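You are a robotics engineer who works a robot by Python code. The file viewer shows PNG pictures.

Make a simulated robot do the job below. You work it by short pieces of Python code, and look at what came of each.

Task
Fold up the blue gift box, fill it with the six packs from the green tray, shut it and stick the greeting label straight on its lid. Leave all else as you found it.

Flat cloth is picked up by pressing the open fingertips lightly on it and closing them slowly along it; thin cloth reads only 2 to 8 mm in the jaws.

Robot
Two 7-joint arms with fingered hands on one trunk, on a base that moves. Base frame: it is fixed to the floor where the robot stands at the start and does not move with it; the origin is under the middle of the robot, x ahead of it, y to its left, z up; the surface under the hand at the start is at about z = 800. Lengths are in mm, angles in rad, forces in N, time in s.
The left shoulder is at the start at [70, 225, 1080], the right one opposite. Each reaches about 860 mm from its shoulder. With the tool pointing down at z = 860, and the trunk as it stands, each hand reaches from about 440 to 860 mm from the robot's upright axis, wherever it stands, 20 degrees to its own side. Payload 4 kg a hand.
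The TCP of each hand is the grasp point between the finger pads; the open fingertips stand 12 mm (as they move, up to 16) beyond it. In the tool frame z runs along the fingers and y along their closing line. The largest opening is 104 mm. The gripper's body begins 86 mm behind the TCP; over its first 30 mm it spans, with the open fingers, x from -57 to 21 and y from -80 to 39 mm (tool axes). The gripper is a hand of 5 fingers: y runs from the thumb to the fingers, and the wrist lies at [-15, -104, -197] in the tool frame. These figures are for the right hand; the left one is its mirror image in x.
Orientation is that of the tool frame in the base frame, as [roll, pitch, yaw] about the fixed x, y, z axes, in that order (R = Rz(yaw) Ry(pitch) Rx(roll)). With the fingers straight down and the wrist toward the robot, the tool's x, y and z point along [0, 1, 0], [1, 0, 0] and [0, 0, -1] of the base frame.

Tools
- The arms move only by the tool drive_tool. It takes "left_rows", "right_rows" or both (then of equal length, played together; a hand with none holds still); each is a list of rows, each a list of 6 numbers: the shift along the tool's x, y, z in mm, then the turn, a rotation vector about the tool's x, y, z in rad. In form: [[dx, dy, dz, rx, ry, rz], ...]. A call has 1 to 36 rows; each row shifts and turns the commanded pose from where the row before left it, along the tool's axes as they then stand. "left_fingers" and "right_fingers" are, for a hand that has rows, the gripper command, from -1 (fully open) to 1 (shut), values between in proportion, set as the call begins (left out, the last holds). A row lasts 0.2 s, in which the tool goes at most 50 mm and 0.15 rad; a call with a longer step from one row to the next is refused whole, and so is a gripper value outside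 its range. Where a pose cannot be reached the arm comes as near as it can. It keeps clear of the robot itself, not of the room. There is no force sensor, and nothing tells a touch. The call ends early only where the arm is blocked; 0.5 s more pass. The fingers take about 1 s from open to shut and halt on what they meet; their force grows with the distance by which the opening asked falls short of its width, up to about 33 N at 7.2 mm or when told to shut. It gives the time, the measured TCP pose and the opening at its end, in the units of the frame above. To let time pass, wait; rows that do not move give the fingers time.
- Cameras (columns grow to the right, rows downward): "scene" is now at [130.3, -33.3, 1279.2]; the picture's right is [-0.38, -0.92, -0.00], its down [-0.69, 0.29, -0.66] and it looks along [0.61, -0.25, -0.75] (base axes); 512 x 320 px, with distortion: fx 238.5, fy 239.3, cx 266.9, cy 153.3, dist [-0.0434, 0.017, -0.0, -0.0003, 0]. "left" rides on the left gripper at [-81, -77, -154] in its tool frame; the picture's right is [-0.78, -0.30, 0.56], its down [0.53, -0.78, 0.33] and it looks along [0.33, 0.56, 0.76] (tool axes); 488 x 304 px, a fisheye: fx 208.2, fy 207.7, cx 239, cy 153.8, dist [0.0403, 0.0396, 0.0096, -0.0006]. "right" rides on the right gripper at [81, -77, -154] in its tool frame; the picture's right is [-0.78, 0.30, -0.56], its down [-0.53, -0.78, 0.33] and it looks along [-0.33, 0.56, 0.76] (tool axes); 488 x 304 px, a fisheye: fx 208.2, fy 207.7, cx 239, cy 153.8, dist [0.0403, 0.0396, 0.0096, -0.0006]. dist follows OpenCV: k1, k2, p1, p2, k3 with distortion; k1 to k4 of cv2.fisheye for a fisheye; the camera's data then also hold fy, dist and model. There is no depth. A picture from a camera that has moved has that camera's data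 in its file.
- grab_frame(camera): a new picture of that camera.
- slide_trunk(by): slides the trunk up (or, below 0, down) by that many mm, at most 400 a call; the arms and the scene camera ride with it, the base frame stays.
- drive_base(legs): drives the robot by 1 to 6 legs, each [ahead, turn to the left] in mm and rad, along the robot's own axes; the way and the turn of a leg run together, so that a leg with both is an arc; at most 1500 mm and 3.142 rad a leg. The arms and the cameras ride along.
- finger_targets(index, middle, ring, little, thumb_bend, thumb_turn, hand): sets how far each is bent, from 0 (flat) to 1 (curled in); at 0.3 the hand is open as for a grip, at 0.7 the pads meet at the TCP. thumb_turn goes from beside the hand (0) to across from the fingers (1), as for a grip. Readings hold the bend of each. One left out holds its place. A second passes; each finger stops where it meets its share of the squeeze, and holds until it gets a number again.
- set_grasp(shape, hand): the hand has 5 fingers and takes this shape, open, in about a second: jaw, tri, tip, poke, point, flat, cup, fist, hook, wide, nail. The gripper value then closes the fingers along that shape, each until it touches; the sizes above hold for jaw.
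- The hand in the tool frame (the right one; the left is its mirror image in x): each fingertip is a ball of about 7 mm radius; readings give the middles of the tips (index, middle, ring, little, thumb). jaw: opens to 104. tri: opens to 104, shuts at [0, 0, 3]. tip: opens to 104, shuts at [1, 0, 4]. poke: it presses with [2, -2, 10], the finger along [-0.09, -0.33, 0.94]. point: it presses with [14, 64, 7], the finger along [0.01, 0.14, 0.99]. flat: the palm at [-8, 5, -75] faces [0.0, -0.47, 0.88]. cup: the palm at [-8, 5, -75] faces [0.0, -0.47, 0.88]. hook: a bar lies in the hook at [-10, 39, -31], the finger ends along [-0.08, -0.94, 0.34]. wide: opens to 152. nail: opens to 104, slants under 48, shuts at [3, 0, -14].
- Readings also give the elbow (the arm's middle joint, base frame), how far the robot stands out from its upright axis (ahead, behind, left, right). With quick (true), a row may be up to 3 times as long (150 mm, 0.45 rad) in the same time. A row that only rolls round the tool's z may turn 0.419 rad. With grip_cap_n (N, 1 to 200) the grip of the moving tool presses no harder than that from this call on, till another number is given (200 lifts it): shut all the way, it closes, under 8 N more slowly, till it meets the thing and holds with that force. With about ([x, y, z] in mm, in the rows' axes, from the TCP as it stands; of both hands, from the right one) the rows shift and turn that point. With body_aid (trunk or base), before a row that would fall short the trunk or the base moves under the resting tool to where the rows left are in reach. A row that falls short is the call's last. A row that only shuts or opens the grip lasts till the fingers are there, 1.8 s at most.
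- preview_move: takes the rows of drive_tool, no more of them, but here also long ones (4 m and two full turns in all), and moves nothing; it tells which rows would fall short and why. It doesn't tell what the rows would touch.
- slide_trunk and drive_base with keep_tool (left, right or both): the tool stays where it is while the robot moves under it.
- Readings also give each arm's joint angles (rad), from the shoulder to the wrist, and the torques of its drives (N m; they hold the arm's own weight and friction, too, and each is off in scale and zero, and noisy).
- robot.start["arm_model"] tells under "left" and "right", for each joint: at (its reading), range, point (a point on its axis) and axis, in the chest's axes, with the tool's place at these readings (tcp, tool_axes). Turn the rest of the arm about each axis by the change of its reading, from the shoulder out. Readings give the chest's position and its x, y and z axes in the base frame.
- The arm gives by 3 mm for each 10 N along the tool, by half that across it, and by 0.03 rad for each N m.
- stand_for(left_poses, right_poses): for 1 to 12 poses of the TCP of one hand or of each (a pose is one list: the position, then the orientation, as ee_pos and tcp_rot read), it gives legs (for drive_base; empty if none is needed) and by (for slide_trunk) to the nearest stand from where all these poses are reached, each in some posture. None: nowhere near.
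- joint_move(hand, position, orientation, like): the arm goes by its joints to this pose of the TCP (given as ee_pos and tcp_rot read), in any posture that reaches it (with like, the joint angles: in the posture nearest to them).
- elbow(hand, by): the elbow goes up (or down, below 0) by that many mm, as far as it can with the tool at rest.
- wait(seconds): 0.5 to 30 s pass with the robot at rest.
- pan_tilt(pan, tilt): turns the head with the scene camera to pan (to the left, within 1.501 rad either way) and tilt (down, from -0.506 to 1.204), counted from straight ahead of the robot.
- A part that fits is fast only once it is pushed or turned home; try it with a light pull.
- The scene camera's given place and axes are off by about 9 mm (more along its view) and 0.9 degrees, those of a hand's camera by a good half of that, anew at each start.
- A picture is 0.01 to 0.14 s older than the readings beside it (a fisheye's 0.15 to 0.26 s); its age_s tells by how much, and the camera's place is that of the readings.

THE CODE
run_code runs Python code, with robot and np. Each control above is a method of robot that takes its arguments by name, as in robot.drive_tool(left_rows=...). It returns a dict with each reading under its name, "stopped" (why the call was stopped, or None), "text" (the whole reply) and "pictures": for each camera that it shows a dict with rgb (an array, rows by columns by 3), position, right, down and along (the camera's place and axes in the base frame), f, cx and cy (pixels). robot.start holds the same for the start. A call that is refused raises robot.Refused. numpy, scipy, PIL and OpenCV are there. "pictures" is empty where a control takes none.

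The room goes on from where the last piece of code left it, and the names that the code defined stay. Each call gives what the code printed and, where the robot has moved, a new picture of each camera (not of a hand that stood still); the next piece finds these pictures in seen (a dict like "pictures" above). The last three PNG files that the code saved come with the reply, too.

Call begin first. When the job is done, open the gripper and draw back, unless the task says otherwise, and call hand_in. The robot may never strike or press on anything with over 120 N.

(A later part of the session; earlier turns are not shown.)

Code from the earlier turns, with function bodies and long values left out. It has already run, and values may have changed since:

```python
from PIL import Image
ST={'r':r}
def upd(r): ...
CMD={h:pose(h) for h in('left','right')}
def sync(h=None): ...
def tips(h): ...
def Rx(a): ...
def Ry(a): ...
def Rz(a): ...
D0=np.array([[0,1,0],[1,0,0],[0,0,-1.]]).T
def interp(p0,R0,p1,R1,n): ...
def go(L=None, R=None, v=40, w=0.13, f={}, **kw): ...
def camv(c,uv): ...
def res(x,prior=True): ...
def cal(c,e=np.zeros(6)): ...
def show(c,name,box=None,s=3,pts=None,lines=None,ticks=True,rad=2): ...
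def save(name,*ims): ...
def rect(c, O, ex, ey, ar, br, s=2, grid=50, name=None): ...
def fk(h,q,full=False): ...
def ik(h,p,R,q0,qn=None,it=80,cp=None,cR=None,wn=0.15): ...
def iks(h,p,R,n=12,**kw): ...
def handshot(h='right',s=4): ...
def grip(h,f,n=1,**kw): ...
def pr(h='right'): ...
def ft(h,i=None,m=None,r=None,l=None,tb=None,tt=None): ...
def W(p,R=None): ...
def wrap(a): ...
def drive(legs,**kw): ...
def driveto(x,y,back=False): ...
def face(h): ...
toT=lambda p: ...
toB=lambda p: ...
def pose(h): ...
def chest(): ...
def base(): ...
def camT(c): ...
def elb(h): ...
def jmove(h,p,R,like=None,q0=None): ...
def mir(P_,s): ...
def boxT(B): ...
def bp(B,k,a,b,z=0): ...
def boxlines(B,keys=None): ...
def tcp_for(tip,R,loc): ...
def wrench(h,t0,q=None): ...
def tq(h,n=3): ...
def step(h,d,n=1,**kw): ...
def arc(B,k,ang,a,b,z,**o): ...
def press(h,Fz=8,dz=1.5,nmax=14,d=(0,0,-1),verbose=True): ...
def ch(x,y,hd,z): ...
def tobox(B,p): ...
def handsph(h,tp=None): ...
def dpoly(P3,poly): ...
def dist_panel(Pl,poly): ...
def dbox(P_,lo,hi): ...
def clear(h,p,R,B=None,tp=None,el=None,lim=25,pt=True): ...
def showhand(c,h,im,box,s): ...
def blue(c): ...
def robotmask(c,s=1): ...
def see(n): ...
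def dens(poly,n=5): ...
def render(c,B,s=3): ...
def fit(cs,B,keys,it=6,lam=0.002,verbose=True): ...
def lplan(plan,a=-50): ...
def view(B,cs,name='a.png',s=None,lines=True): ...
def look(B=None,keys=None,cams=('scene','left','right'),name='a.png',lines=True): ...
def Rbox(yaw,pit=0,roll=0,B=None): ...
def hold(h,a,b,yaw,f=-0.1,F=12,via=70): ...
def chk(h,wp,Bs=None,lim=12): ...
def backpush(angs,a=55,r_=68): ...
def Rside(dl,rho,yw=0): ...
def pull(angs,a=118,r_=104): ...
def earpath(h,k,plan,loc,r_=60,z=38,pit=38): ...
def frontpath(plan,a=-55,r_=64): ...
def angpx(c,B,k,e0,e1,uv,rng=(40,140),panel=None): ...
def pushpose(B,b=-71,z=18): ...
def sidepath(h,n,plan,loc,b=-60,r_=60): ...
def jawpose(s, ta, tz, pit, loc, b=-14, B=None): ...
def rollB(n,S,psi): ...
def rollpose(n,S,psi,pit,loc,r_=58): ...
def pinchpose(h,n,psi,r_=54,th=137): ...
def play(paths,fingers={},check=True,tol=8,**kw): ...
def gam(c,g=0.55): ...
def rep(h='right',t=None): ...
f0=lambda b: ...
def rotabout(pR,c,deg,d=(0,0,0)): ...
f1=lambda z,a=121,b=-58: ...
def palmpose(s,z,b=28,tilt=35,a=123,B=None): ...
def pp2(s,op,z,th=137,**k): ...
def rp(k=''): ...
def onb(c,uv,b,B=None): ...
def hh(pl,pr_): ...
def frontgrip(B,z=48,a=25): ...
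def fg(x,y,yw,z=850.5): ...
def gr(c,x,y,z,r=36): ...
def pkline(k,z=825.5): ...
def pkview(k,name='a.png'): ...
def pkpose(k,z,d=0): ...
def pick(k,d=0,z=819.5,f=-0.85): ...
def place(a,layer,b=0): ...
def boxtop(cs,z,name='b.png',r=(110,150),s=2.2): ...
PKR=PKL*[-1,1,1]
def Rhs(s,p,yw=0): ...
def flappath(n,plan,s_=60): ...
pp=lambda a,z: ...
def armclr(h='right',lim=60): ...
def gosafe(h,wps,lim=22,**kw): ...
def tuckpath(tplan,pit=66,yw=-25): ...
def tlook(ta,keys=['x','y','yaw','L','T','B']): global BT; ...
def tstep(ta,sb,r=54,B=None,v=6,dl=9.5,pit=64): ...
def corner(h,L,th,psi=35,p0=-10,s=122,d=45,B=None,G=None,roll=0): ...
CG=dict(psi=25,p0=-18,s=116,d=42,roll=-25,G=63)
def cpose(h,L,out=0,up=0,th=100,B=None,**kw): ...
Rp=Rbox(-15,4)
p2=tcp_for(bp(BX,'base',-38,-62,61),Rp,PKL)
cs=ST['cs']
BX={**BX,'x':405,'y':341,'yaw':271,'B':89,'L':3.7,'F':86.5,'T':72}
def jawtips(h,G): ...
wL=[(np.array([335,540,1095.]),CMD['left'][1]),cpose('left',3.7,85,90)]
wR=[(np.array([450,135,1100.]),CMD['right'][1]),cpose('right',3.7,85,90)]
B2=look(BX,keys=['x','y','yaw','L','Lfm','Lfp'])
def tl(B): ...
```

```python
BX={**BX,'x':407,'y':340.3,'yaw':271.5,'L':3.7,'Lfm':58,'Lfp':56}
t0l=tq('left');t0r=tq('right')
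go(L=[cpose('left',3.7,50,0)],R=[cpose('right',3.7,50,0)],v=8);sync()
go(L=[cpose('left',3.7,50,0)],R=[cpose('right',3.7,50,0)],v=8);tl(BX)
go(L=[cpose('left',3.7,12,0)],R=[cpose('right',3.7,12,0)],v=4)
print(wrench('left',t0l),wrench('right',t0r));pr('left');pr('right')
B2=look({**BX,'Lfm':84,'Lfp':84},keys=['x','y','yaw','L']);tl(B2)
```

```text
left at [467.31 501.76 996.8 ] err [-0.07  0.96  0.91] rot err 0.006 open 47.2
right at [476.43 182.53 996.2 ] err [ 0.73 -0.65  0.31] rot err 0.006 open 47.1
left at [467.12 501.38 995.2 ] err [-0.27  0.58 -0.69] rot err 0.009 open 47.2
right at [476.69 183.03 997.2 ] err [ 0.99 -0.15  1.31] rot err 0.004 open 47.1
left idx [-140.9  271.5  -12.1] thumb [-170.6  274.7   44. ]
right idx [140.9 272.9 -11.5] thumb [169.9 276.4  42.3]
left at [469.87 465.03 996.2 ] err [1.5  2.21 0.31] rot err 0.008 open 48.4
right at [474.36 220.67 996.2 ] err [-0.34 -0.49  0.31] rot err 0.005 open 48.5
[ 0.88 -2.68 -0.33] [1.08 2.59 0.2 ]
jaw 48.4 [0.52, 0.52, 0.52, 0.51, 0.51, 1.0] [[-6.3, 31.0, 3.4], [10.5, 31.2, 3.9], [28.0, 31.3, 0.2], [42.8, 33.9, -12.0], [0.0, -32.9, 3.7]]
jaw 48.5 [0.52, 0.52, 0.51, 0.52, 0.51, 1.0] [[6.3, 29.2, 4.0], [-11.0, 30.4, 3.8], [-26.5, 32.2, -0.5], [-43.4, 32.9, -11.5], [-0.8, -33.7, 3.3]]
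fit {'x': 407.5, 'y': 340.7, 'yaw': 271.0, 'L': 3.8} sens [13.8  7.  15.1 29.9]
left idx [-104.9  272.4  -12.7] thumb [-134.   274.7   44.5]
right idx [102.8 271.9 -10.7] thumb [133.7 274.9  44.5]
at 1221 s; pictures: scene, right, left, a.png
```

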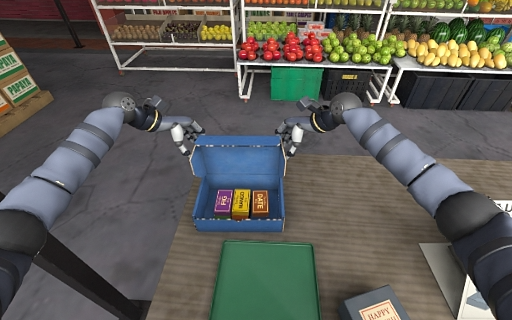

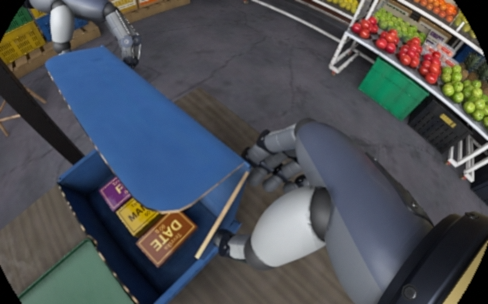

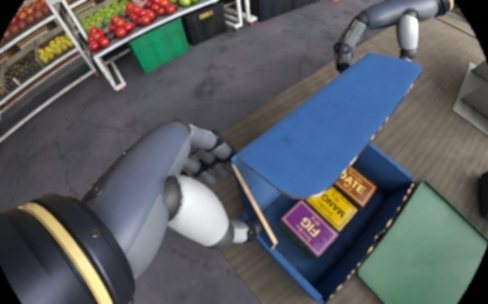

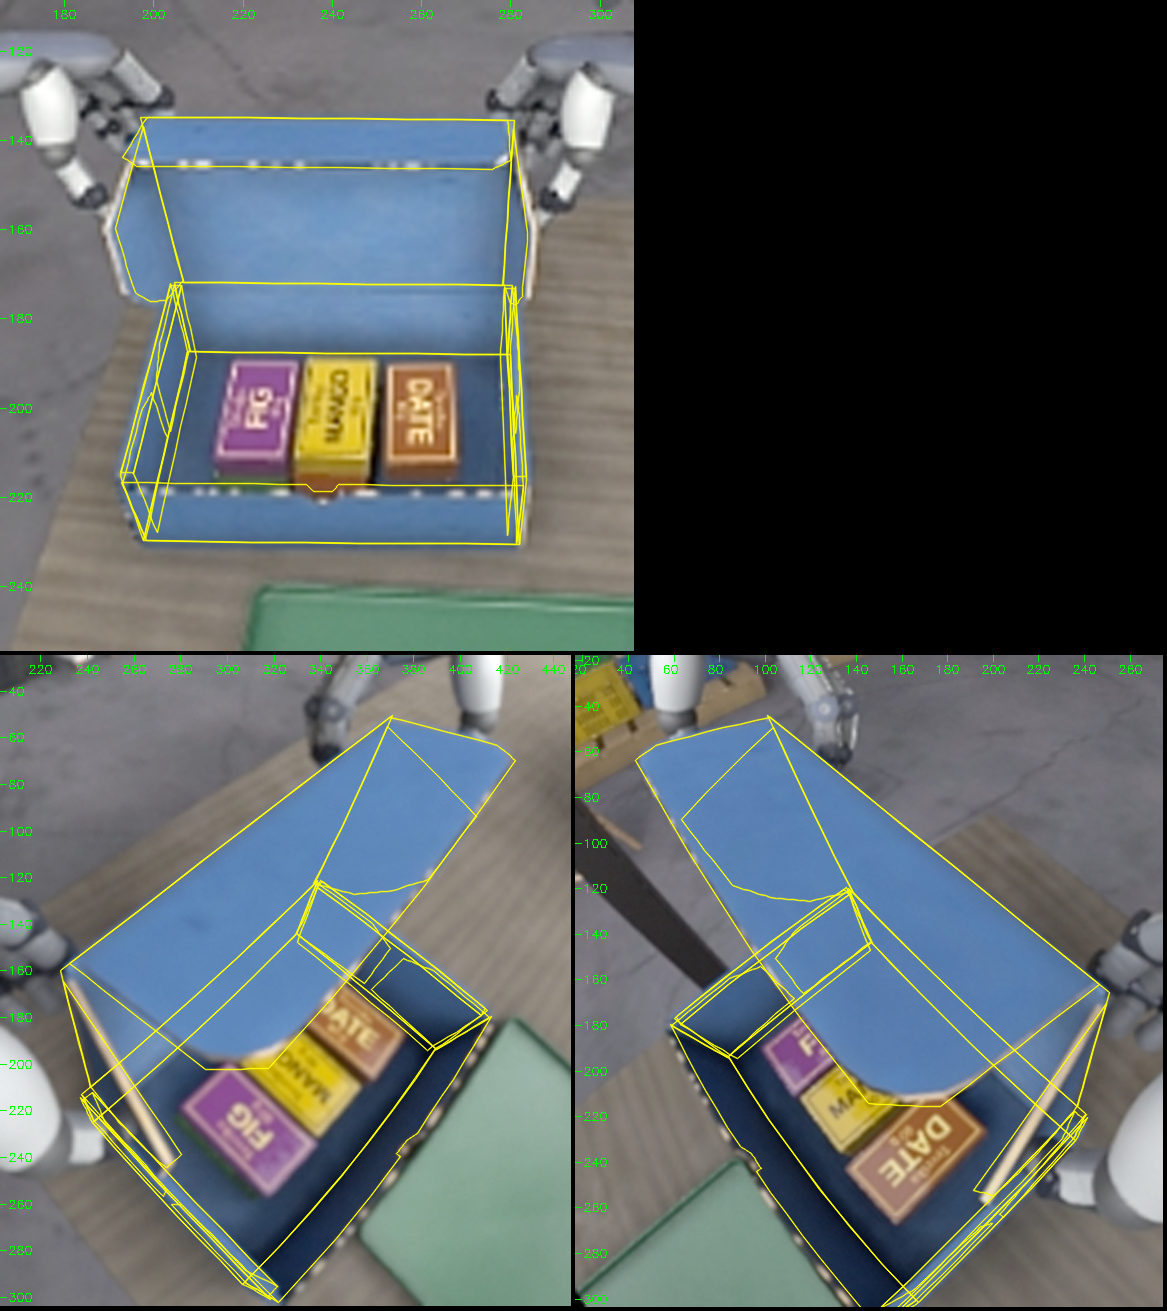

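```python
go(L=[cpose('left',3.7,-5,0)],R=[cpose('right',3.7,-4,0)],v=3)
print(wrench('left',t0l),wrench('right',t0r));pr('left');pr('right')
B2=look({**B2,'Lfm':100,'Lfp':100},keys=['x','y','yaw','L']);tl(B2)
```

```text
left at [469.51 446.57 997.  ] err [0.69 0.74 1.11] rot err 0.008 open 48.0
right at [473.13 236.22 997.3 ] err [-1.15 -0.94  1.41] rot err 0.005 open 46.6
[ 1.92 -3.03 -0.9 ] [ 1.9   4.06 -0.5 ]
jaw 48.0 [0.52, 0.52, 0.52, 0.51, 0.52, 1.0] [[-6.3, 31.0, 3.4], [10.5, 31.2, 3.9], [28.0, 31.3, 0.2], [42.8, 33.9, -12.0], [0.3, -31.8, 2.5]]
jaw 46.6 [0.52, 0.52, 0.51, 0.52, 0.52, 1.0] [[6.3, 29.2, 4.0], [-11.0, 30.4, 3.8], [-26.5, 32.2, -0.5], [-43.4, 32.9, -11.5], [-0.4, -30.8, 2.3]]
fit {'x': 407.8, 'y': 340.7, 'yaw': 271.2, 'L': 2.7} sens [13.1  6.6 13.9 28. ]
left idx [-86.1 273.5  -9.8] thumb [-115.8  275.4   45.9]
right idx [ 87.6 273.2  -7. ] thumb [117.2 276.   45.5]
at 1222 s; pictures: scene, right, left, a.png
```

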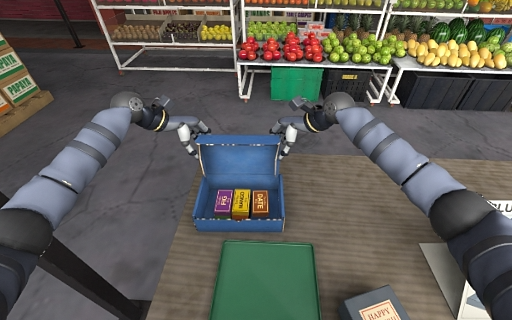

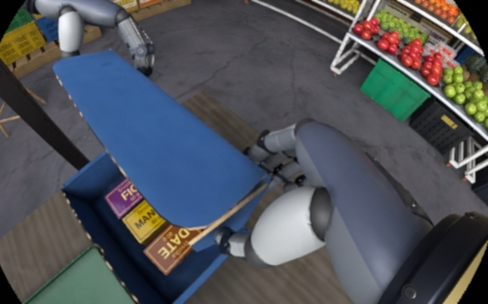

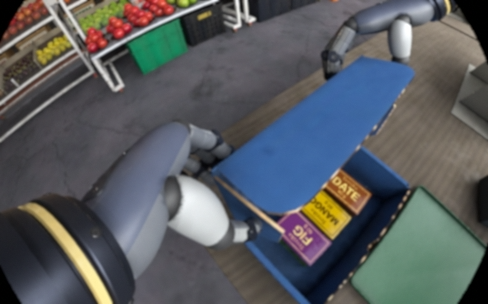

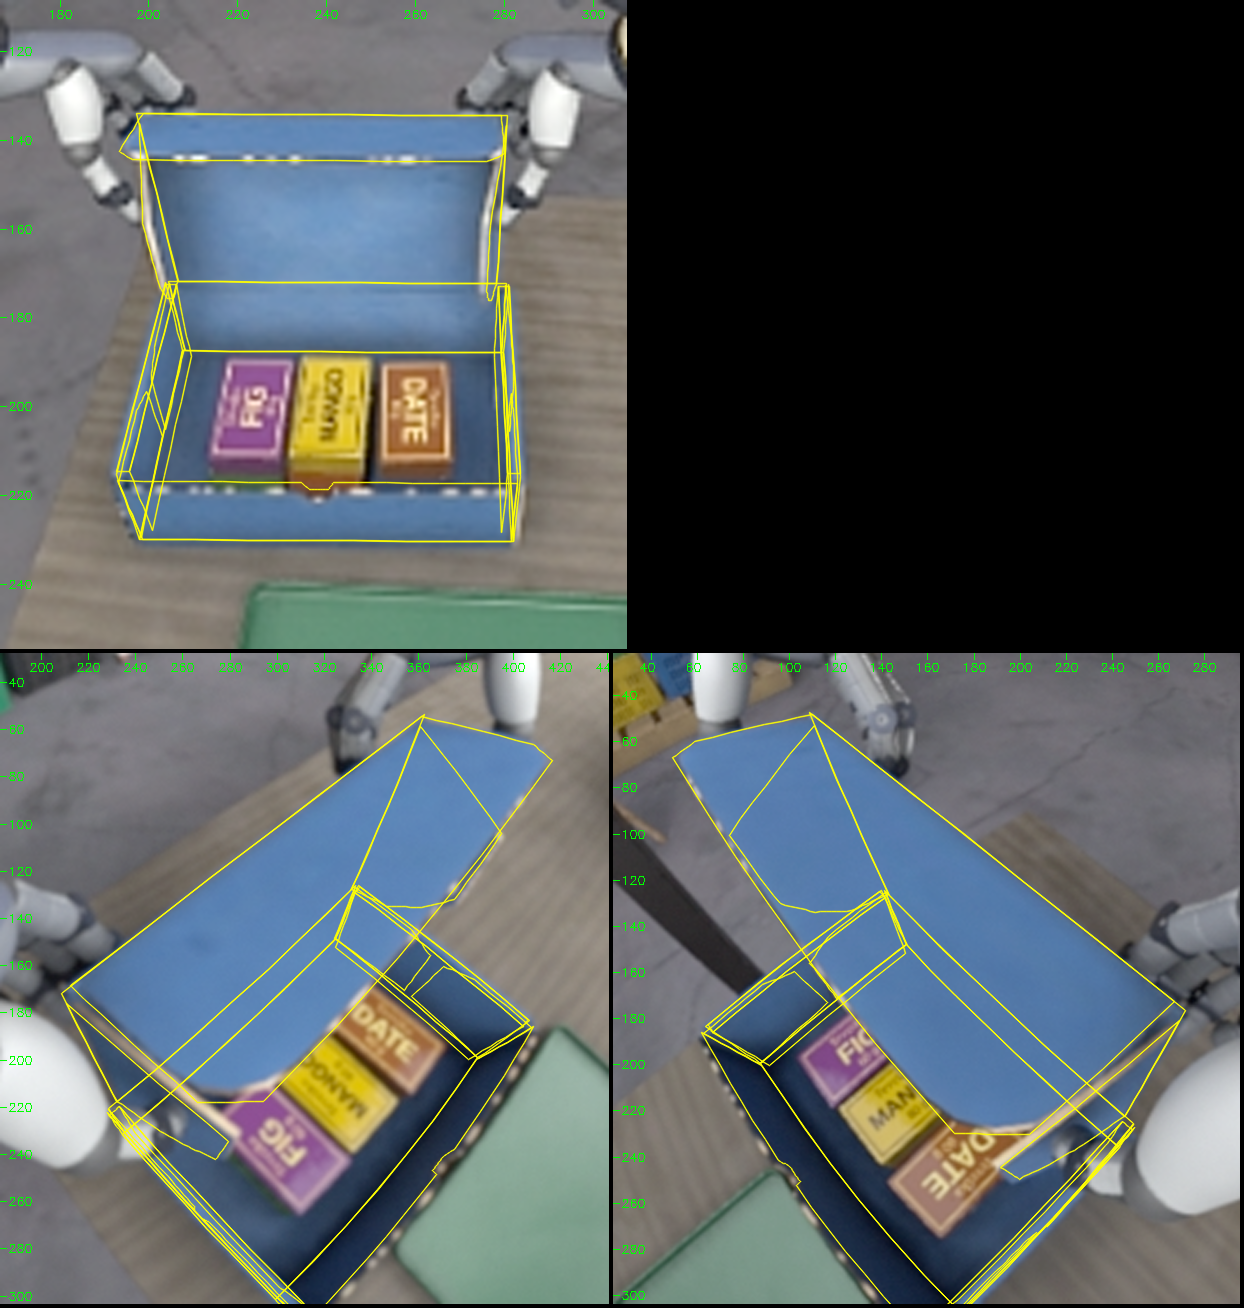

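```python
BX={**BX,'x':407.4,'y':340.5,'yaw':271.3}
def arc(L0,L1,oL=-5,oR=-4,v=6):
    Ls=np.linspace(L0,L1,int(abs(L1-L0)/3)+2)[1:]
    ok=go(L=[cpose('left',L,oL) for L in Ls],R=[cpose('right',L,oR) for L in Ls],v=v)
    print(wrench('left',t0l).round(1),wrench('right',t0r).round(1),armclr('right'));return ok
arc(3.7,33)
B2=look({**B2,'L':33,'Lfm':101,'Lfp':101},keys=['x','y','yaw','L']);tl(B2)
```

```text
left at [417.57 446.02 970.7 ] err [ 1.3   1.43 -1.41] rot err 0.011 open 47.8
right at [420.81 235.87 974.6 ] err [-0.19 -0.04  2.49] rot err 0.006 open 48.9
[ 1.1  0.  -2.7] [ 2.   4.3 -5.2] (array([  93., -131., 1062.]), [])
fit {'x': 408.9, 'y': 340.2, 'yaw': 271.4, 'L': 28.4} sens [ 9.6  6.3 12.9 21.3]
left idx [-86.4 270.3  -3.4] thumb [-116.9  269.9   53. ]
right idx [ 85.1 275.   -3.6] thumb [116.7 273.6  53.8]
at 1225 s; pictures: scene, right, left, a.png
```

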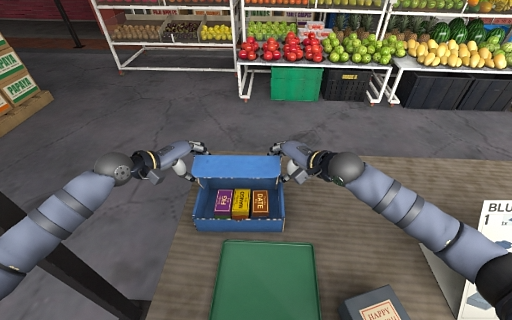

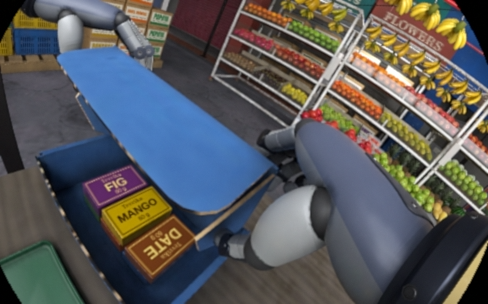

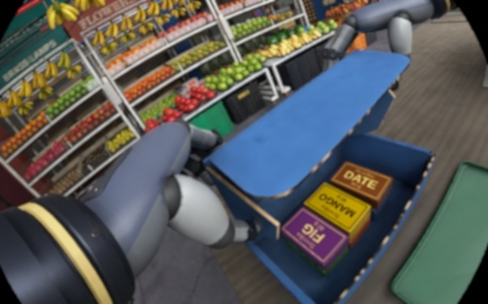

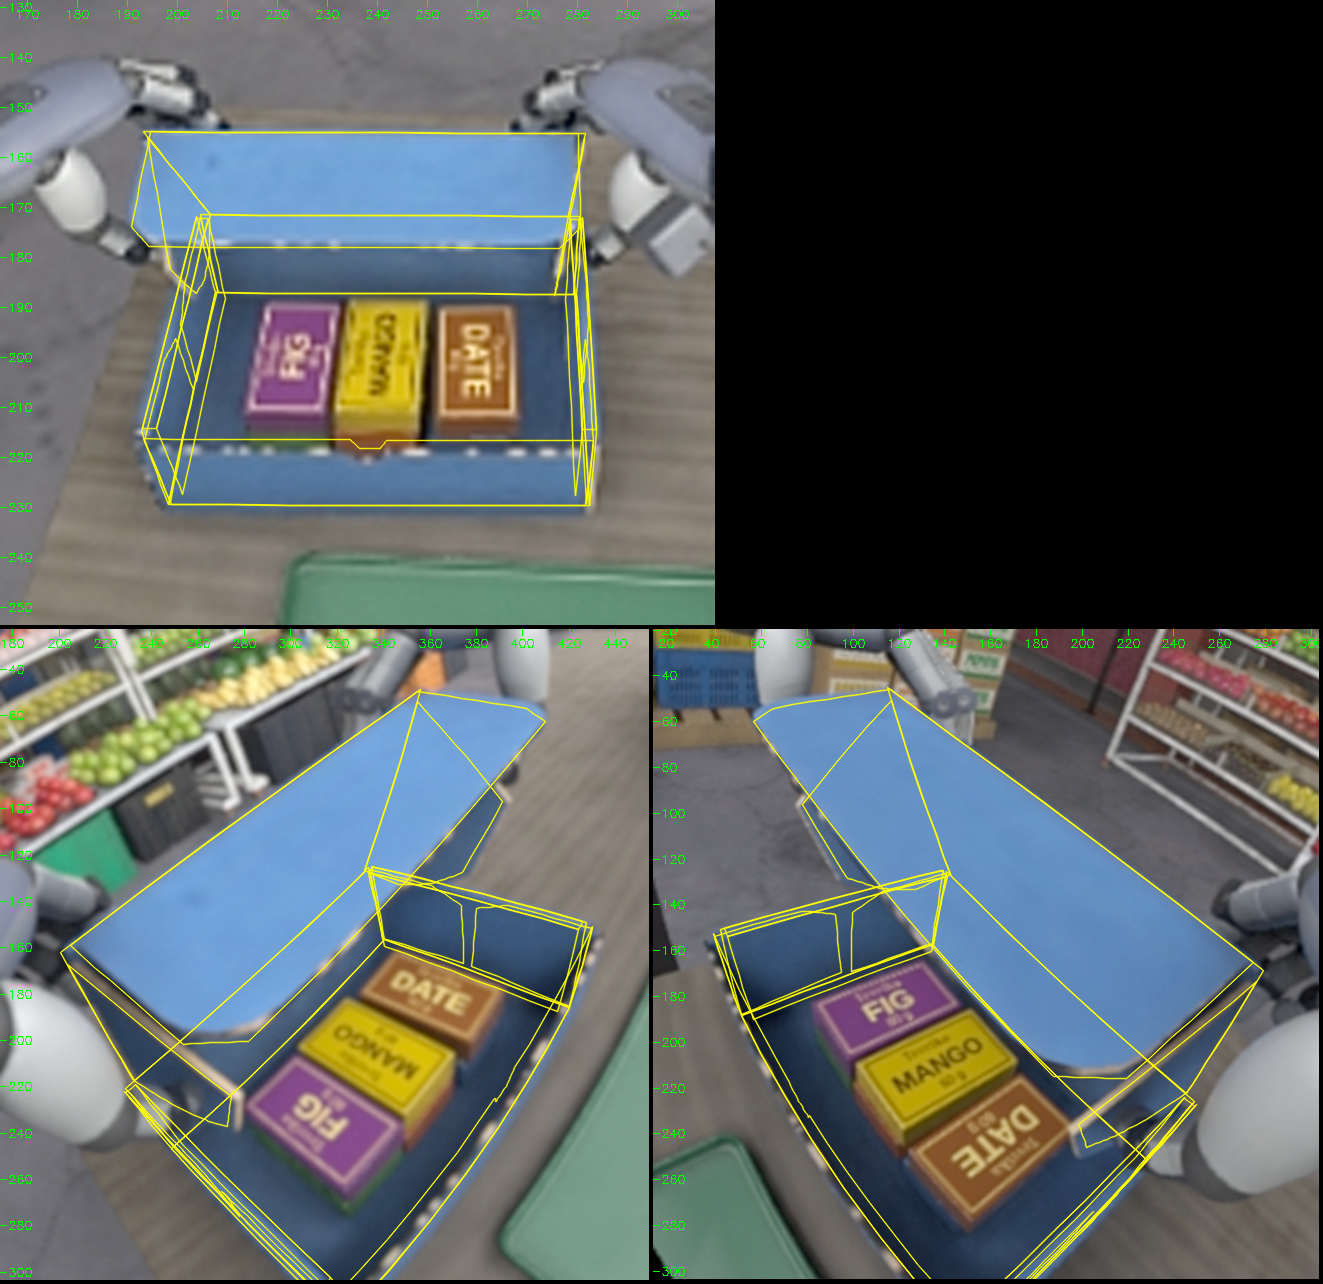

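```python
cs=ST['cs']
def g(c,p=0.5):
    c2=dict(c);c2['rgb']=(255*(c['rgb']/255.)**p).astype(np.uint8);return c2
a=show(g(cs[1]),None,(320,80,440,190),6);b=show(g(cs[2]),None,(35,80,155,190),6)
Image.fromarray(np.hstack([a,b])).save('a.png')
a=show(g(cs[1]),None,(190,170,310,290),6);b=show(g(cs[2]),None,(160,170,280,290),6)
Image.fromarray(np.hstack([a,b])).save('b.png')
```

```text
at 1225 s; pictures: a.png, b.png
```

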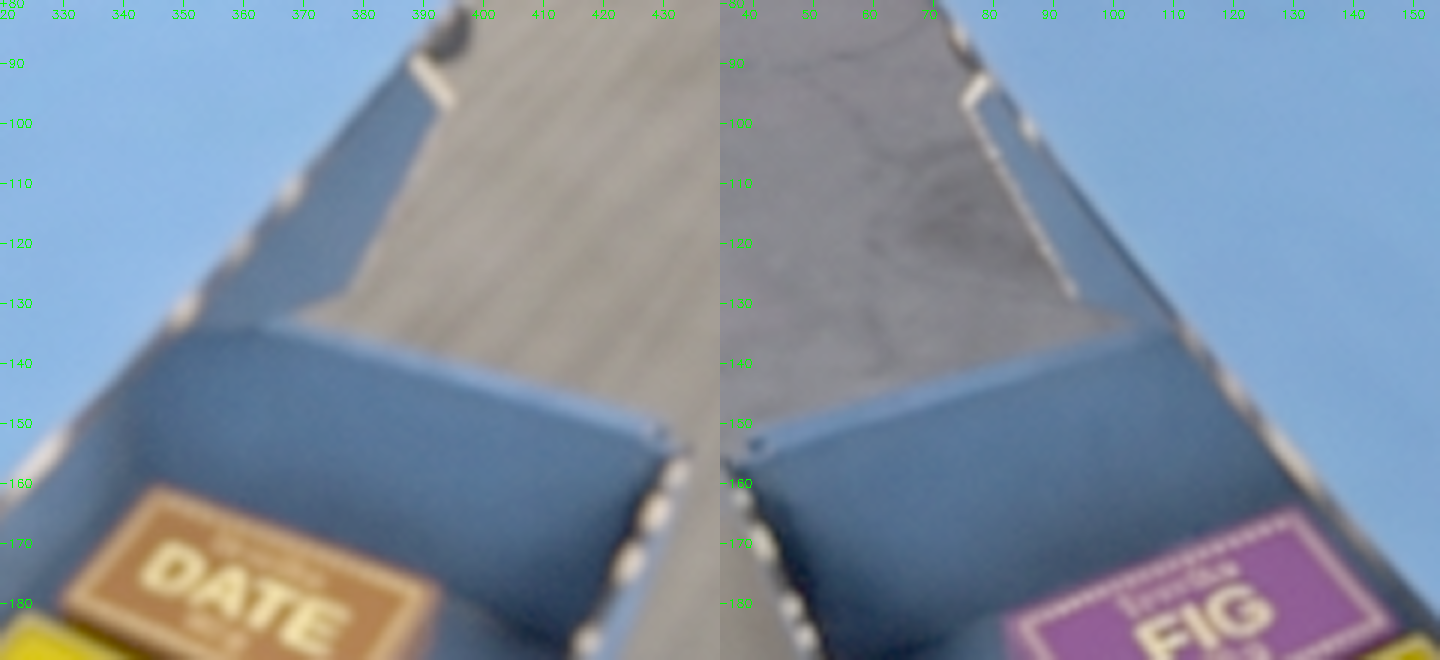

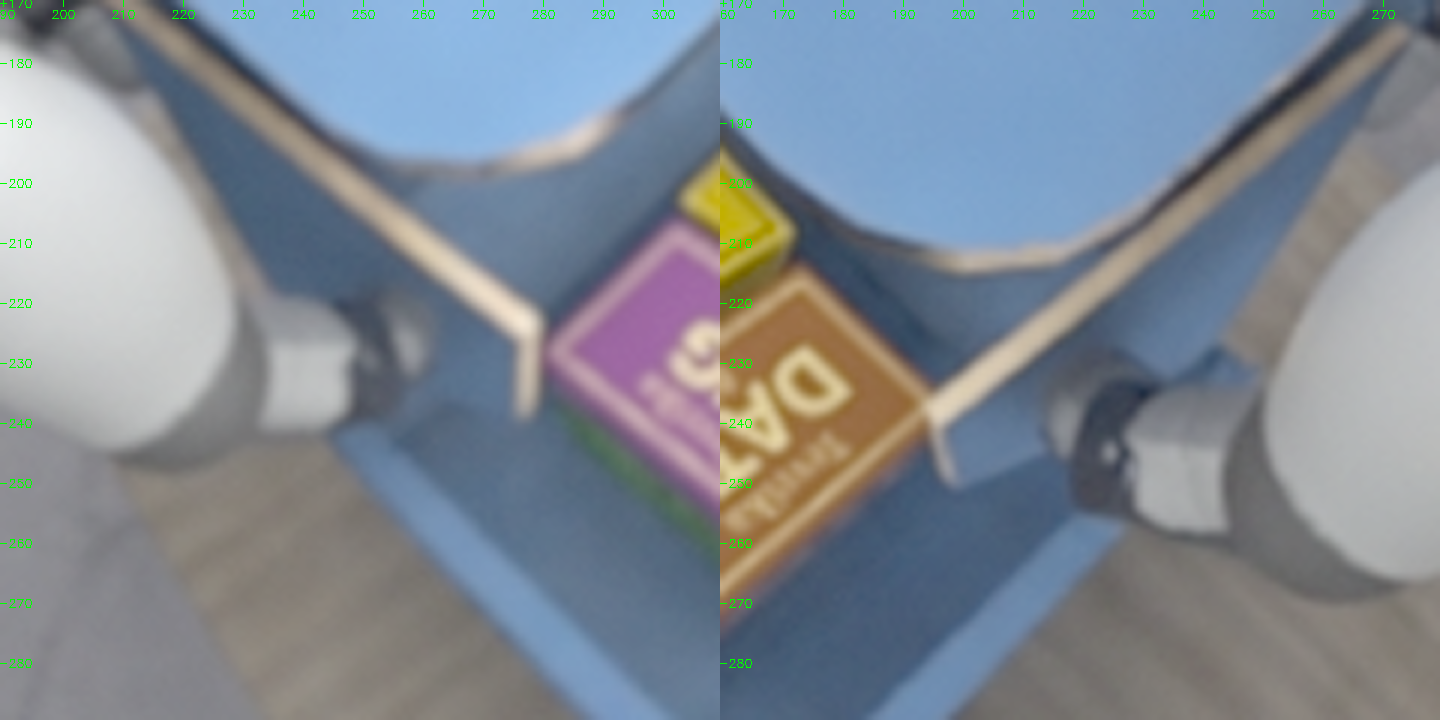

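```python
arc(33,46)
B2=look({**BX,'x':405.5,'L':44,'T':68,'Lfm':101,'Lfp':101},keys=['x','y','yaw','L','T']);tl(B2);pr('left');pr('right')
```

```text
left at [398.03 446.15 954.1 ] err [0.18 1.97 0.52] rot err 0.007 open 47.9
right at [401.62 236.22 956.2 ] err [-0.96  0.72  2.62] rot err 0.002 open 47.6
[-10.5   6.1   0.8] [-9.6 -2.7 -2. ] (array([  45., -131., 1020.]), [])
fit {'x': 404.3, 'y': 339.9, 'yaw': 271.5, 'L': 40.4, 'T': 73.2} sens [ 9.7  6.5 12.6 21.6  2.9]
left idx [-87.9 269.9  -4.7] thumb [-117.7  268.4   51.1]
right idx [ 85.3 273.3  -4.4] thumb [114.5 271.   51.5]
jaw 47.9 [0.52, 0.52, 0.52, 0.51, 0.53, 1.0] [[-5.9, 31.1, 4.2], [10.5, 31.2, 3.9], [28.0, 31.3, 0.2], [42.8, 33.9, -12.0], [0.3, -31.8, 2.5]]
jaw 47.6 [0.51, 0.52, 0.51, 0.52, 0.51, 1.0] [[6.1, 30.9, 3.4], [-11.0, 30.4, 3.8], [-26.5, 32.2, -0.5], [-43.4, 32.9, -11.5], [-0.1, -31.9, 3.2]]
at 1226 s; pictures: scene, right, left, a.png
```

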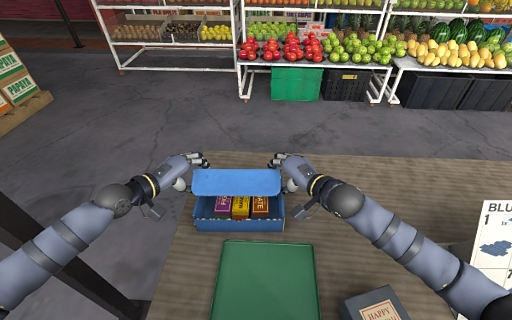

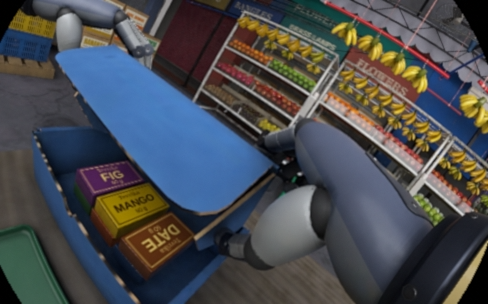

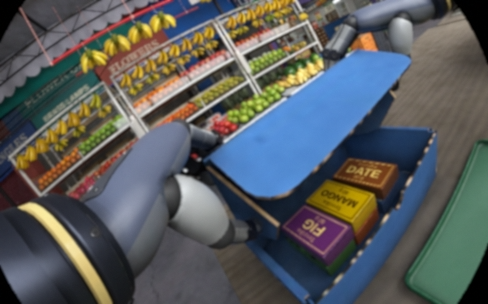

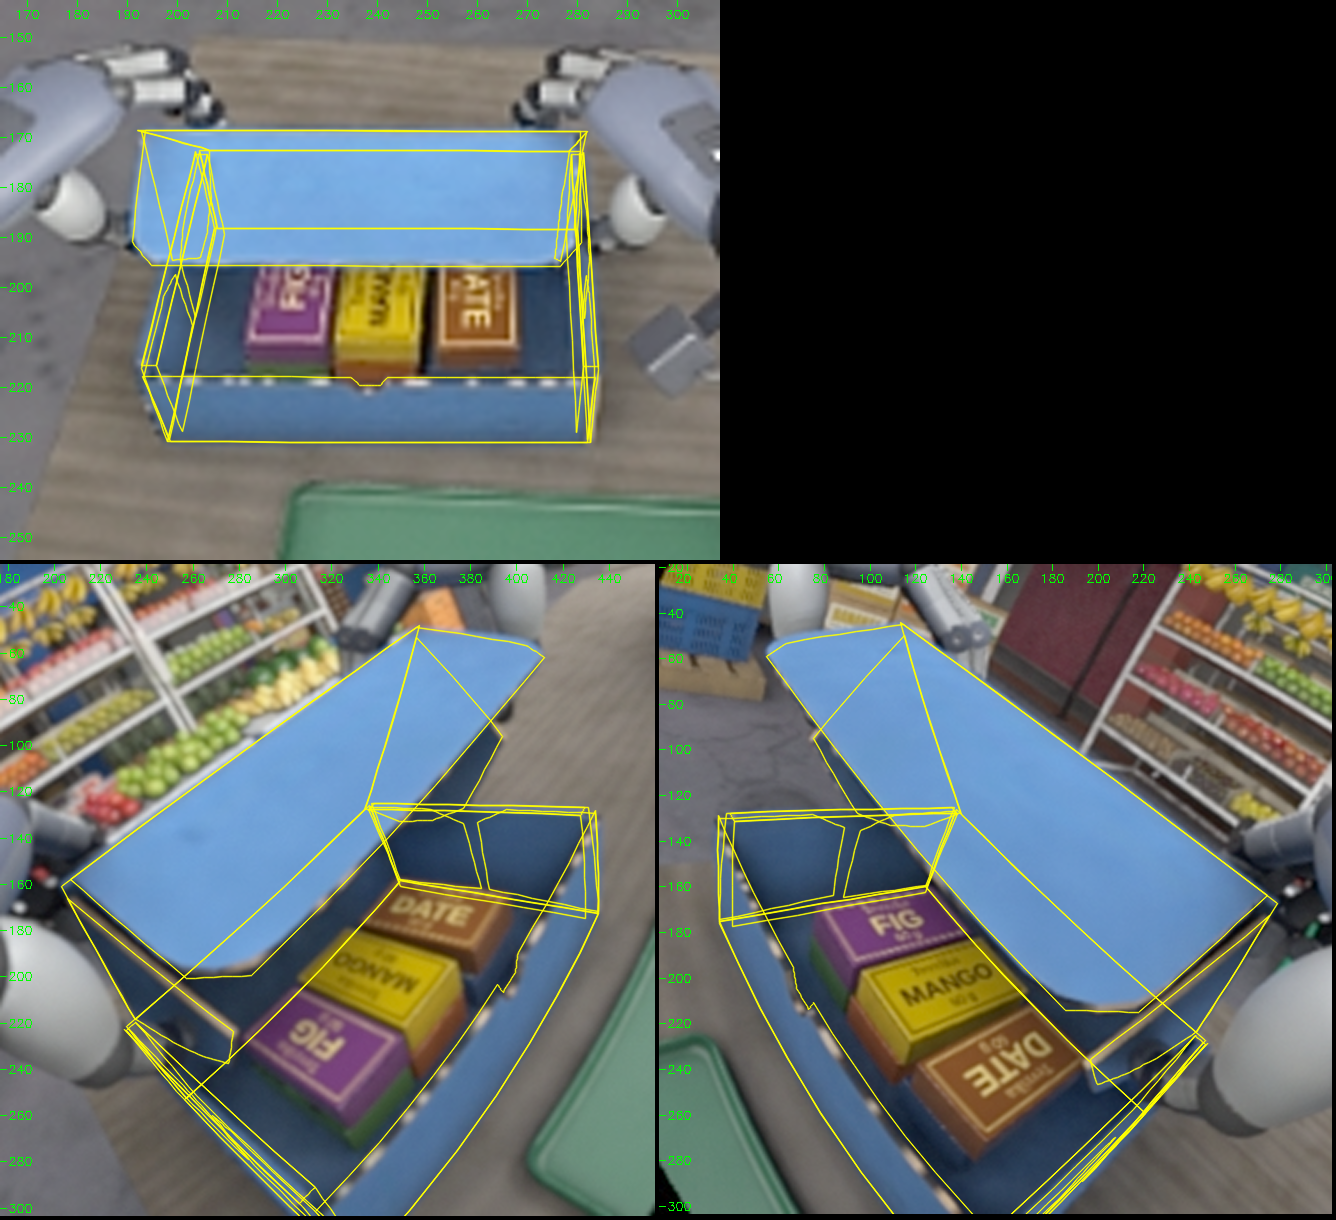

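```python
BX={**BX,'x':406.5}
for h in('left','right'):
    p,R=cpose(h,60,-3);q=ST['r'][h+'_joint angles'];q,e,el,m=ik(h,p,R,q,qn=q,it=60);print(h,e,q.round(2),el.round(),clear(h,p,R,{**BX,'L':55,'Lfm':100,'Lfp':100},el=el,lim=30,pt=False))
arc(46,53);arc(53,60,oL=-3,oR=-1)
B2=look({**B2,'L':54,'Lfm':98,'Lfp':98},keys=['x','y','yaw','L','T']);tl(B2);pr('left');pr('right')
```

```text
left 5.316963514625921e-13 [ 0.32  0.92 -0.77  1.75  1.01  0.1  -0.12] [ -48.  734. 1057.] ['L-idx -7', 'T-idx 8', 'Fem-thumb 17', 'Sm-thumb 17', 'Rm-thumb 12', 'Im-thumb 14', 'Lfm-thumb -2']
right 2.026163468565931e-13 [ 0.31  0.46 -0.72  1.75  0.07 -0.22  0.48] [ -17. -105.  971.] ['disp-forearm 19', 'L-idx -7', 'T-idx 9', 'Fep-thumb 17', 'Sp-thumb 16', 'Rp-thumb 12', 'Ip-thumb 13', 'Lfp-thumb -2']
left at [389.14 446.07 942.6 ] err [0.24 2.08 0.59] rot err 0.009 open 48.5
right at [392.95 233.8  944.5 ] err [-0.69 -1.52  2.49] rot err 0.007 open 46.9
[-17.8   9.7   4.4] [-19.4  -8.    0.2] (array([  17., -122.,  993.]), ['disp-forearm 47'])
left at [383.75 449.2  930.2 ] err [1.47 3.35 0.66] rot err 0.012 open 47.1
right at [386.16 232.7  931.4 ] err [-0.96  0.54  1.86] rot err 0.010 open 47.8
[-19.4  11.3   4.1] [-21.9  -7.8   0.1] (array([ -12., -112.,  975.]), ['disp-forearm 25'])
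fit {'x': 403.6, 'y': 340.2, 'yaw': 271.3, 'L': 54.8, 'T': 72.0} sens [10.3  7.2 12.7 21.9  3. ]
left idx [-90.8 268.   -5.1] thumb [-118.9  267.7   51.2]
right idx [ 88.6 271.9  -4.7] thumb [118.1 269.8  50.9]
jaw 47.1 [0.51, 0.52, 0.52, 0.51, 0.53, 1.0] [[-6.0, 30.8, 5.0], [10.5, 31.2, 3.9], [28.0, 31.3, 0.2], [42.8, 33.9, -12.0], [-1.4, -31.9, 3.2]]
jaw 47.8 [0.52, 0.52, 0.51, 0.52, 0.51, 1.0] [[6.1, 30.9, 3.4], [-11.0, 30.4, 3.8], [-26.5, 32.2, -0.5], [-43.4, 32.9, -11.5], [-0.2, -31.7, 3.5]]
at 1228 s; pictures: scene, right, left, a.png
```

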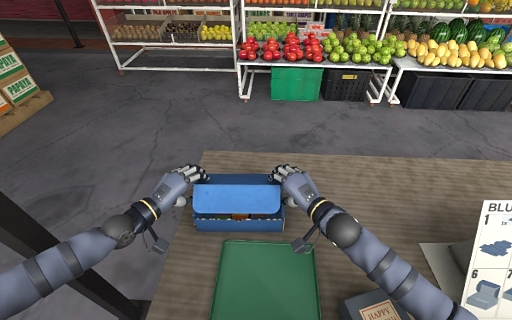

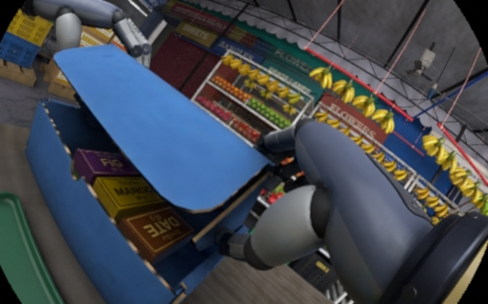

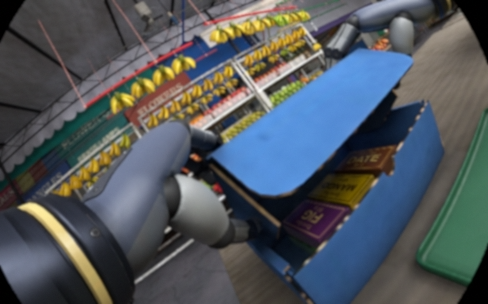

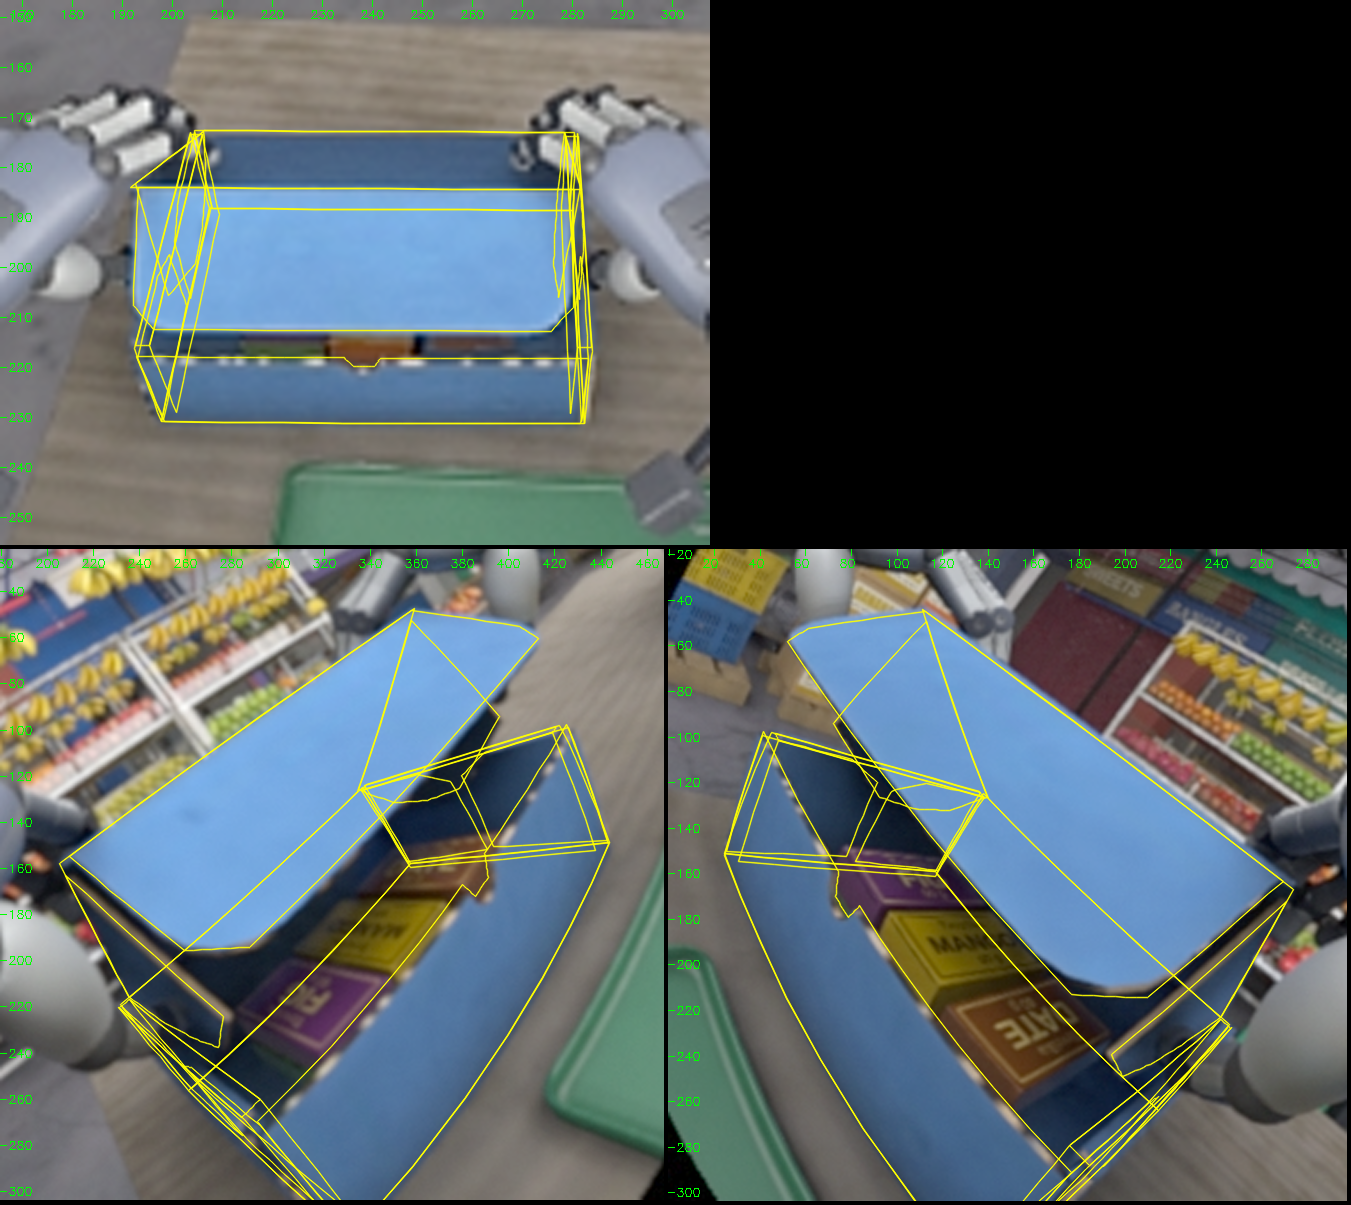

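```python
BX={**B2,'Lfm':92,'Lfp':92}
def fpose(L,st,nt=41,ni=-5.5,yw=-8,a=-2,back=0,lift=0,B=None,G=62.7):
    b={**(B or BX),'L':L};T=boxT(b)['L'];tp=jawtips('left',G);lean=b['B']+L-90
    best=None
    for p0 in np.arange(-70,0,0.25):
        R=Rz(b['yaw']-270)@Ry(-(lean+p0))@Rz(yw)@D0;dn=(T[0].T@R@(tp[0]-tp[4]))[2]
        if best is None or abs(dn-(ni-nt))<best[0]: best=(abs(dn-(ni-nt)),R,p0)
    R=best[1];return bp(b,'L',a,160+st,nt-lift)-R@tp[4]-back*R[:,2],R
def thumb_s(ta,nt=41,off=8):
    t=np.radians(ta);r=(nt+off*np.cos(t))/np.sin(t);return 160+r*np.cos(t)+off*np.sin(t),r
print([np.round(thumb_s(t),1) for t in(72,90,100,107)])
qL=ST['r']['left_joint angles'];pR=pose('right')
def bpose(yw,a=0,z=56,b=92,pit=0,roll=0):
    R=Rbox(yw,pit,roll);return tcp_for(bp(BX,'base',a,b,z),R,PKR),R
pk=[[1.5,-1.1,3.0],[-8.4,-3.3,-47.1],[-24.9,-7.0,-55.0],[-36.3,-7.5,-61.9],[6.0,-3.2,-40.6]]
def hh2(pl,pr_,tl=None,tr=None):
    o=[]
    for h,(p,R),tp in(('left',pl,tl),('right',pr_,tr)):
        S_=handsph(h,tp);o.append(([x[0] for x in S_],p+np.array([x[1] for x in S_])@R.T,np.array([x[2] for x in S_])))
    D=np.linalg.norm(o[0][1][:,None]-o[1][1][None],axis=2)-o[0][2][:,None]-o[1][2][None];i,j=np.unravel_index(D.argmin(),D.shape)
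    return round(D.min()),o[0][0][i],o[1][0][j]
for L,st,ta,bk,lf in((54.8,190,72,50,10),(54.8,188,72,0,0),(54.8,156,107,0,0),(64,156,107,0,0),(73,156,107,0,0)):
    p,R=fpose(L,st,back=bk,lift=lf);qL,e,el,m=ik('left',p,R,qL,qn=qL,it=80);b={**BX,'L':L,'T':ta}
    T=boxT(b)['L'];print(L,st,p.round(),R[:,2].round(2),round(e),qL.round(2),((p+R@jawtips('left',62.7)[0]-T[1])@T[0]).round(),clear('left',p,R,b,el=el,lim=12,pt=False),hh((p,R),pR),[hh2((p,R),bpose(y),None,pk) for y in(60,80,100)])
for y in(60,80,100):
    p,R=bpose(y);q=[1.3,0.4,-1,1.3,1.2,-1.3,0.3];q,e,el,m=ik('right',p,R,q,qn=q,it=80);print(y,round(e),q.round(2),el.round(),clear('right',p,R,BX,tp=pk,el=el,lim=30,pt=False))
```

```text
[array([181.7,  45.7]), array([168.,  41.]), array([160.9,  40.2]), array([155.8,  40.4])]
54.8 190 [ 333.  336. 1028.] [ 0.24  0.01 -0.97] 0 [ 0.75  0.45 -0.86  2.15  0.23 -1.65  0.86] [ 13. 348. -48.] [] (83, 'idx', 'idx') [(-5, 'idx', 'cam'), (34, 'idx', 'cam'), (74, 'idx', 'cam')]
54.8 188 [341. 336. 970.] [ 0.24  0.01 -0.97] 0 [ 0.66  0.49 -0.92  2.07  0.14 -1.49  0.9 ] [ 13. 308.  -5.] ['L-idx -6', 'T-thumb 4'] (68, 'idx', 'idx') [(-11, 'idx', 'cam'), (28, 'idx', 'cam'), (68, 'idx', 'cam')]
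54.8 156 [366. 337. 951.] [ 0.24  0.01 -0.97] 0 [ 0.67  0.48 -0.93  1.96  0.14 -1.39  0.89] [ 13. 276.  -5.] ['L-idx -6', 'T-thumb -1'] (62, 'idx', 'idx') [(-21, 'idx', 'cam'), (18, 'idx', 'cam'), (56, 'idx', 'cam')]
64 156 [357. 337. 931.] [ 0.39  0.01 -0.92] 0 [ 0.55  0.51 -0.99  2.   -0.13 -1.27  0.99] [ 13. 276.  -5.] ['L-idx -6', 'T-thumb -1'] (40, 'cam', 'cam') [(-4, 'idx', 'cam'), (31, 'idx', 'cam'), (70, 'idx', 'cam')]
73 156 [351. 337. 910.] [ 0.53  0.01 -0.85] 0 [ 0.44  0.52 -1.04  1.98 -0.43 -1.14  1.12] [ 13. 276.  -5.] ['F-thumb 8', 'L-idx -6', 'T-thumb -1'] (16, 'cam', 'cam') [(21, 'mid', 'cam'), (51, 'idx', 'cam'), (83, 'mid', 'palm')]
60 18 [ 1.15 -0.19 -1.05  0.33  1.32 -0.86 -0.79] [ 174.  112. 1133.] ['B-idx -0', 'L-idx 1', 'T-cam 27']
80 54 [ 1.23 -0.3  -0.91  0.03  1.44 -1.04 -1.35] [ 173.  146. 1161.] ['B-idx -2', 'L-idx -1']
100 91 [ 1.24 -0.3  -0.92  0.03  1.45 -1.24 -1.63] [ 174.  145. 1164.] ['B-idx -5', 'L-idx -4']
at 1228 s; pictures: none, as the robot has not moved
```

```python
def bpose(yw,pit,roll,a=0,z=56,b=92):
    R=Rz(BX['yaw']-270)@Ry(-pit)@Rx(roll)@Rz(yw)@D0;return tcp_for(bp(BX,'base',a,b,z),R,PKR),R
res=[]
PL=[fpose(54.8,188),fpose(54.8,156),fpose(64,156),fpose(73,156)]
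for yw in(0,15,30,45,60):
  for pit in(-20,-10,0,10):
    for roll in(20,35,50,60):
      for a in(10,30):
        p,R=bpose(yw,pit,roll,a)
        g_=min(hh2(pl,(p,R),None,pk)[0] for pl in PL)
        cl=[x for x in clear('right',p,R,{**BX,'L':54},tp=pk,lim=12,pt=False) if 'idx' not in x or float(x.split()[1])<-3]
        if g_<15 or cl: continue
        q=[1.1,0.4,-1,1.3,1.2,-1.1,0.3];q,e,el,m=ik('right',p,R,q,qn=q,it=50)
        if e<1 and q[3]>0.45: res.append((yw,pit,roll,a,g_,q.round(2),el.round()))
for r_ in res: print(*r_)
```

```text
0 -10 20 10 22 [ 1.1  -0.07 -1.16  0.62  0.88 -0.87  0.8 ] [ 173.   74. 1113.]
0 -10 20 30 22 [ 1.08 -0.01 -1.14  0.7   0.88 -0.89  0.79] [ 172.   54. 1106.]
15 -10 20 30 15 [ 1.06  0.01 -1.09  0.67  1.07 -0.79  0.38] [ 170.   46. 1101.]
30 -10 20 30 19 [ 1.06 -0.02 -0.97  0.53  1.3  -0.78 -0.16] [ 170.   56. 1102.]
45 0 20 10 16 [ 1.   -0.03 -0.87  0.56  1.42 -0.7  -0.66] [ 161.   58. 1086.]
45 0 20 30 36 [ 0.98  0.02 -0.87  0.61  1.42 -0.72 -0.65] [ 158.   41. 1080.]
at 1228 s; pictures: none, as the robot has not moved
```

```python
BXh={**BX,'x':406.5,'y':340.5,'yaw':271.3}
w1=[cpose('left',60,12,0,B=BXh),cpose('left',56,25,5,B=BXh),cpose('left',50,55,30,B=BXh)]
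mid=(np.array([300,440,1030.]),Rbox(-20,22,-10))
w2=[mid,fpose(54.8,192,back=55,lift=12,a=5)]
path=[];cur=CMD['left']
for w_ in w1+w2: path+=interp(*cur,*w_,3);cur=w_
chk('left',path,[{**BX,'L':54}]*len(path),lim=15)
```

```text
0 [ 0.37  0.96 -0.85  1.75  1.15  0.15 -0.21] 0 ['L-idx -8', 'T-idx 5', 'Sm-thumb 15', 'Rm-thumb 12', 'Im-thumb 14', 'Lfm-thumb -5']
1 [ 0.39  0.98 -0.88  1.74  1.13  0.17 -0.18] 0 ['L-idx -8', 'T-idx 6', 'Sm-thumb 13', 'Rm-thumb 12', 'Im-thumb 15', 'Lfm-thumb -0']
2 [ 0.41  1.   -0.9   1.74  1.12  0.19 -0.15] 0 ['L-idx -8', 'T-idx 7', 'Sm-thumb 13', 'Rm-thumb 12', 'Lfm-mid 0']
3 [ 0.42  1.02 -0.91  1.75  1.13  0.16 -0.13] 0 ['L-idx -6', 'T-idx 11', 'Lfm-mid 2']
4 [ 0.43  1.04 -0.91  1.76  1.14  0.14 -0.11] 0 ['L-idx -3', 'Lfm-idx 3']
5 [ 0.45  1.06 -0.92  1.76  1.15  0.12 -0.08] 0 ['L-idx -0', 'Lfm-idx 2']
6 [ 0.49  1.11 -0.95  1.79  1.16  0.1  -0.03] 0 ['L-idx 6', 'Lfm-idx 7']
7 [ 0.55  1.17 -1.    1.82  1.16  0.09  0.04] 0 []
8 [ 0.65  1.22 -1.1   1.84  1.14  0.08  0.14] 0 []
9 [ 0.32  1.16 -0.64  2.02  0.77 -0.27  0.48] 0 []
10 [ 0.33  1.14 -0.57  2.17  0.68 -0.55  0.64] 0 []
11 [ 0.42  1.09 -0.57  2.29  0.68 -0.84  0.75] 0 []
12 [ 0.57  0.87 -0.69  2.3   0.51 -1.18  0.83] 0 []
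13 [ 0.72  0.67 -0.83  2.26  0.38 -1.45  0.89] 0 []
14 [ 0.86  0.5  -0.97  2.15  0.29 -1.66  0.97] 0 []
at 1228 s; pictures: none, as the robot has not moved
```

```python
go(L=w1,v=10);go(L=w2,v=25);sync('left')
B2=look(BX,keys=['x','y','yaw','L','T']);tl(B2)
```

```text
left at [369.18 506.05 966.2 ] err [ 1.    2.51 -0.57] rot err 0.007 open 47.6
left at [ 334.77  329.85 1034.9 ] err [ 3.33  0.65 -0.81] rot err 0.008 open 47.6
fit {'x': 402.9, 'y': 342.1, 'yaw': 271.1, 'L': 54.2, 'T': 71.9} sens [ 9.2  6.5 11.4 18.6  3.5]
left idx [ 21.3 352.  -51.9] thumb [  7.  390.6  -5.1]
right idx [ 91.7 271.4  -5. ] thumb [121.  268.3  50.6]
at 1233 s; pictures: scene, left, a.png
```

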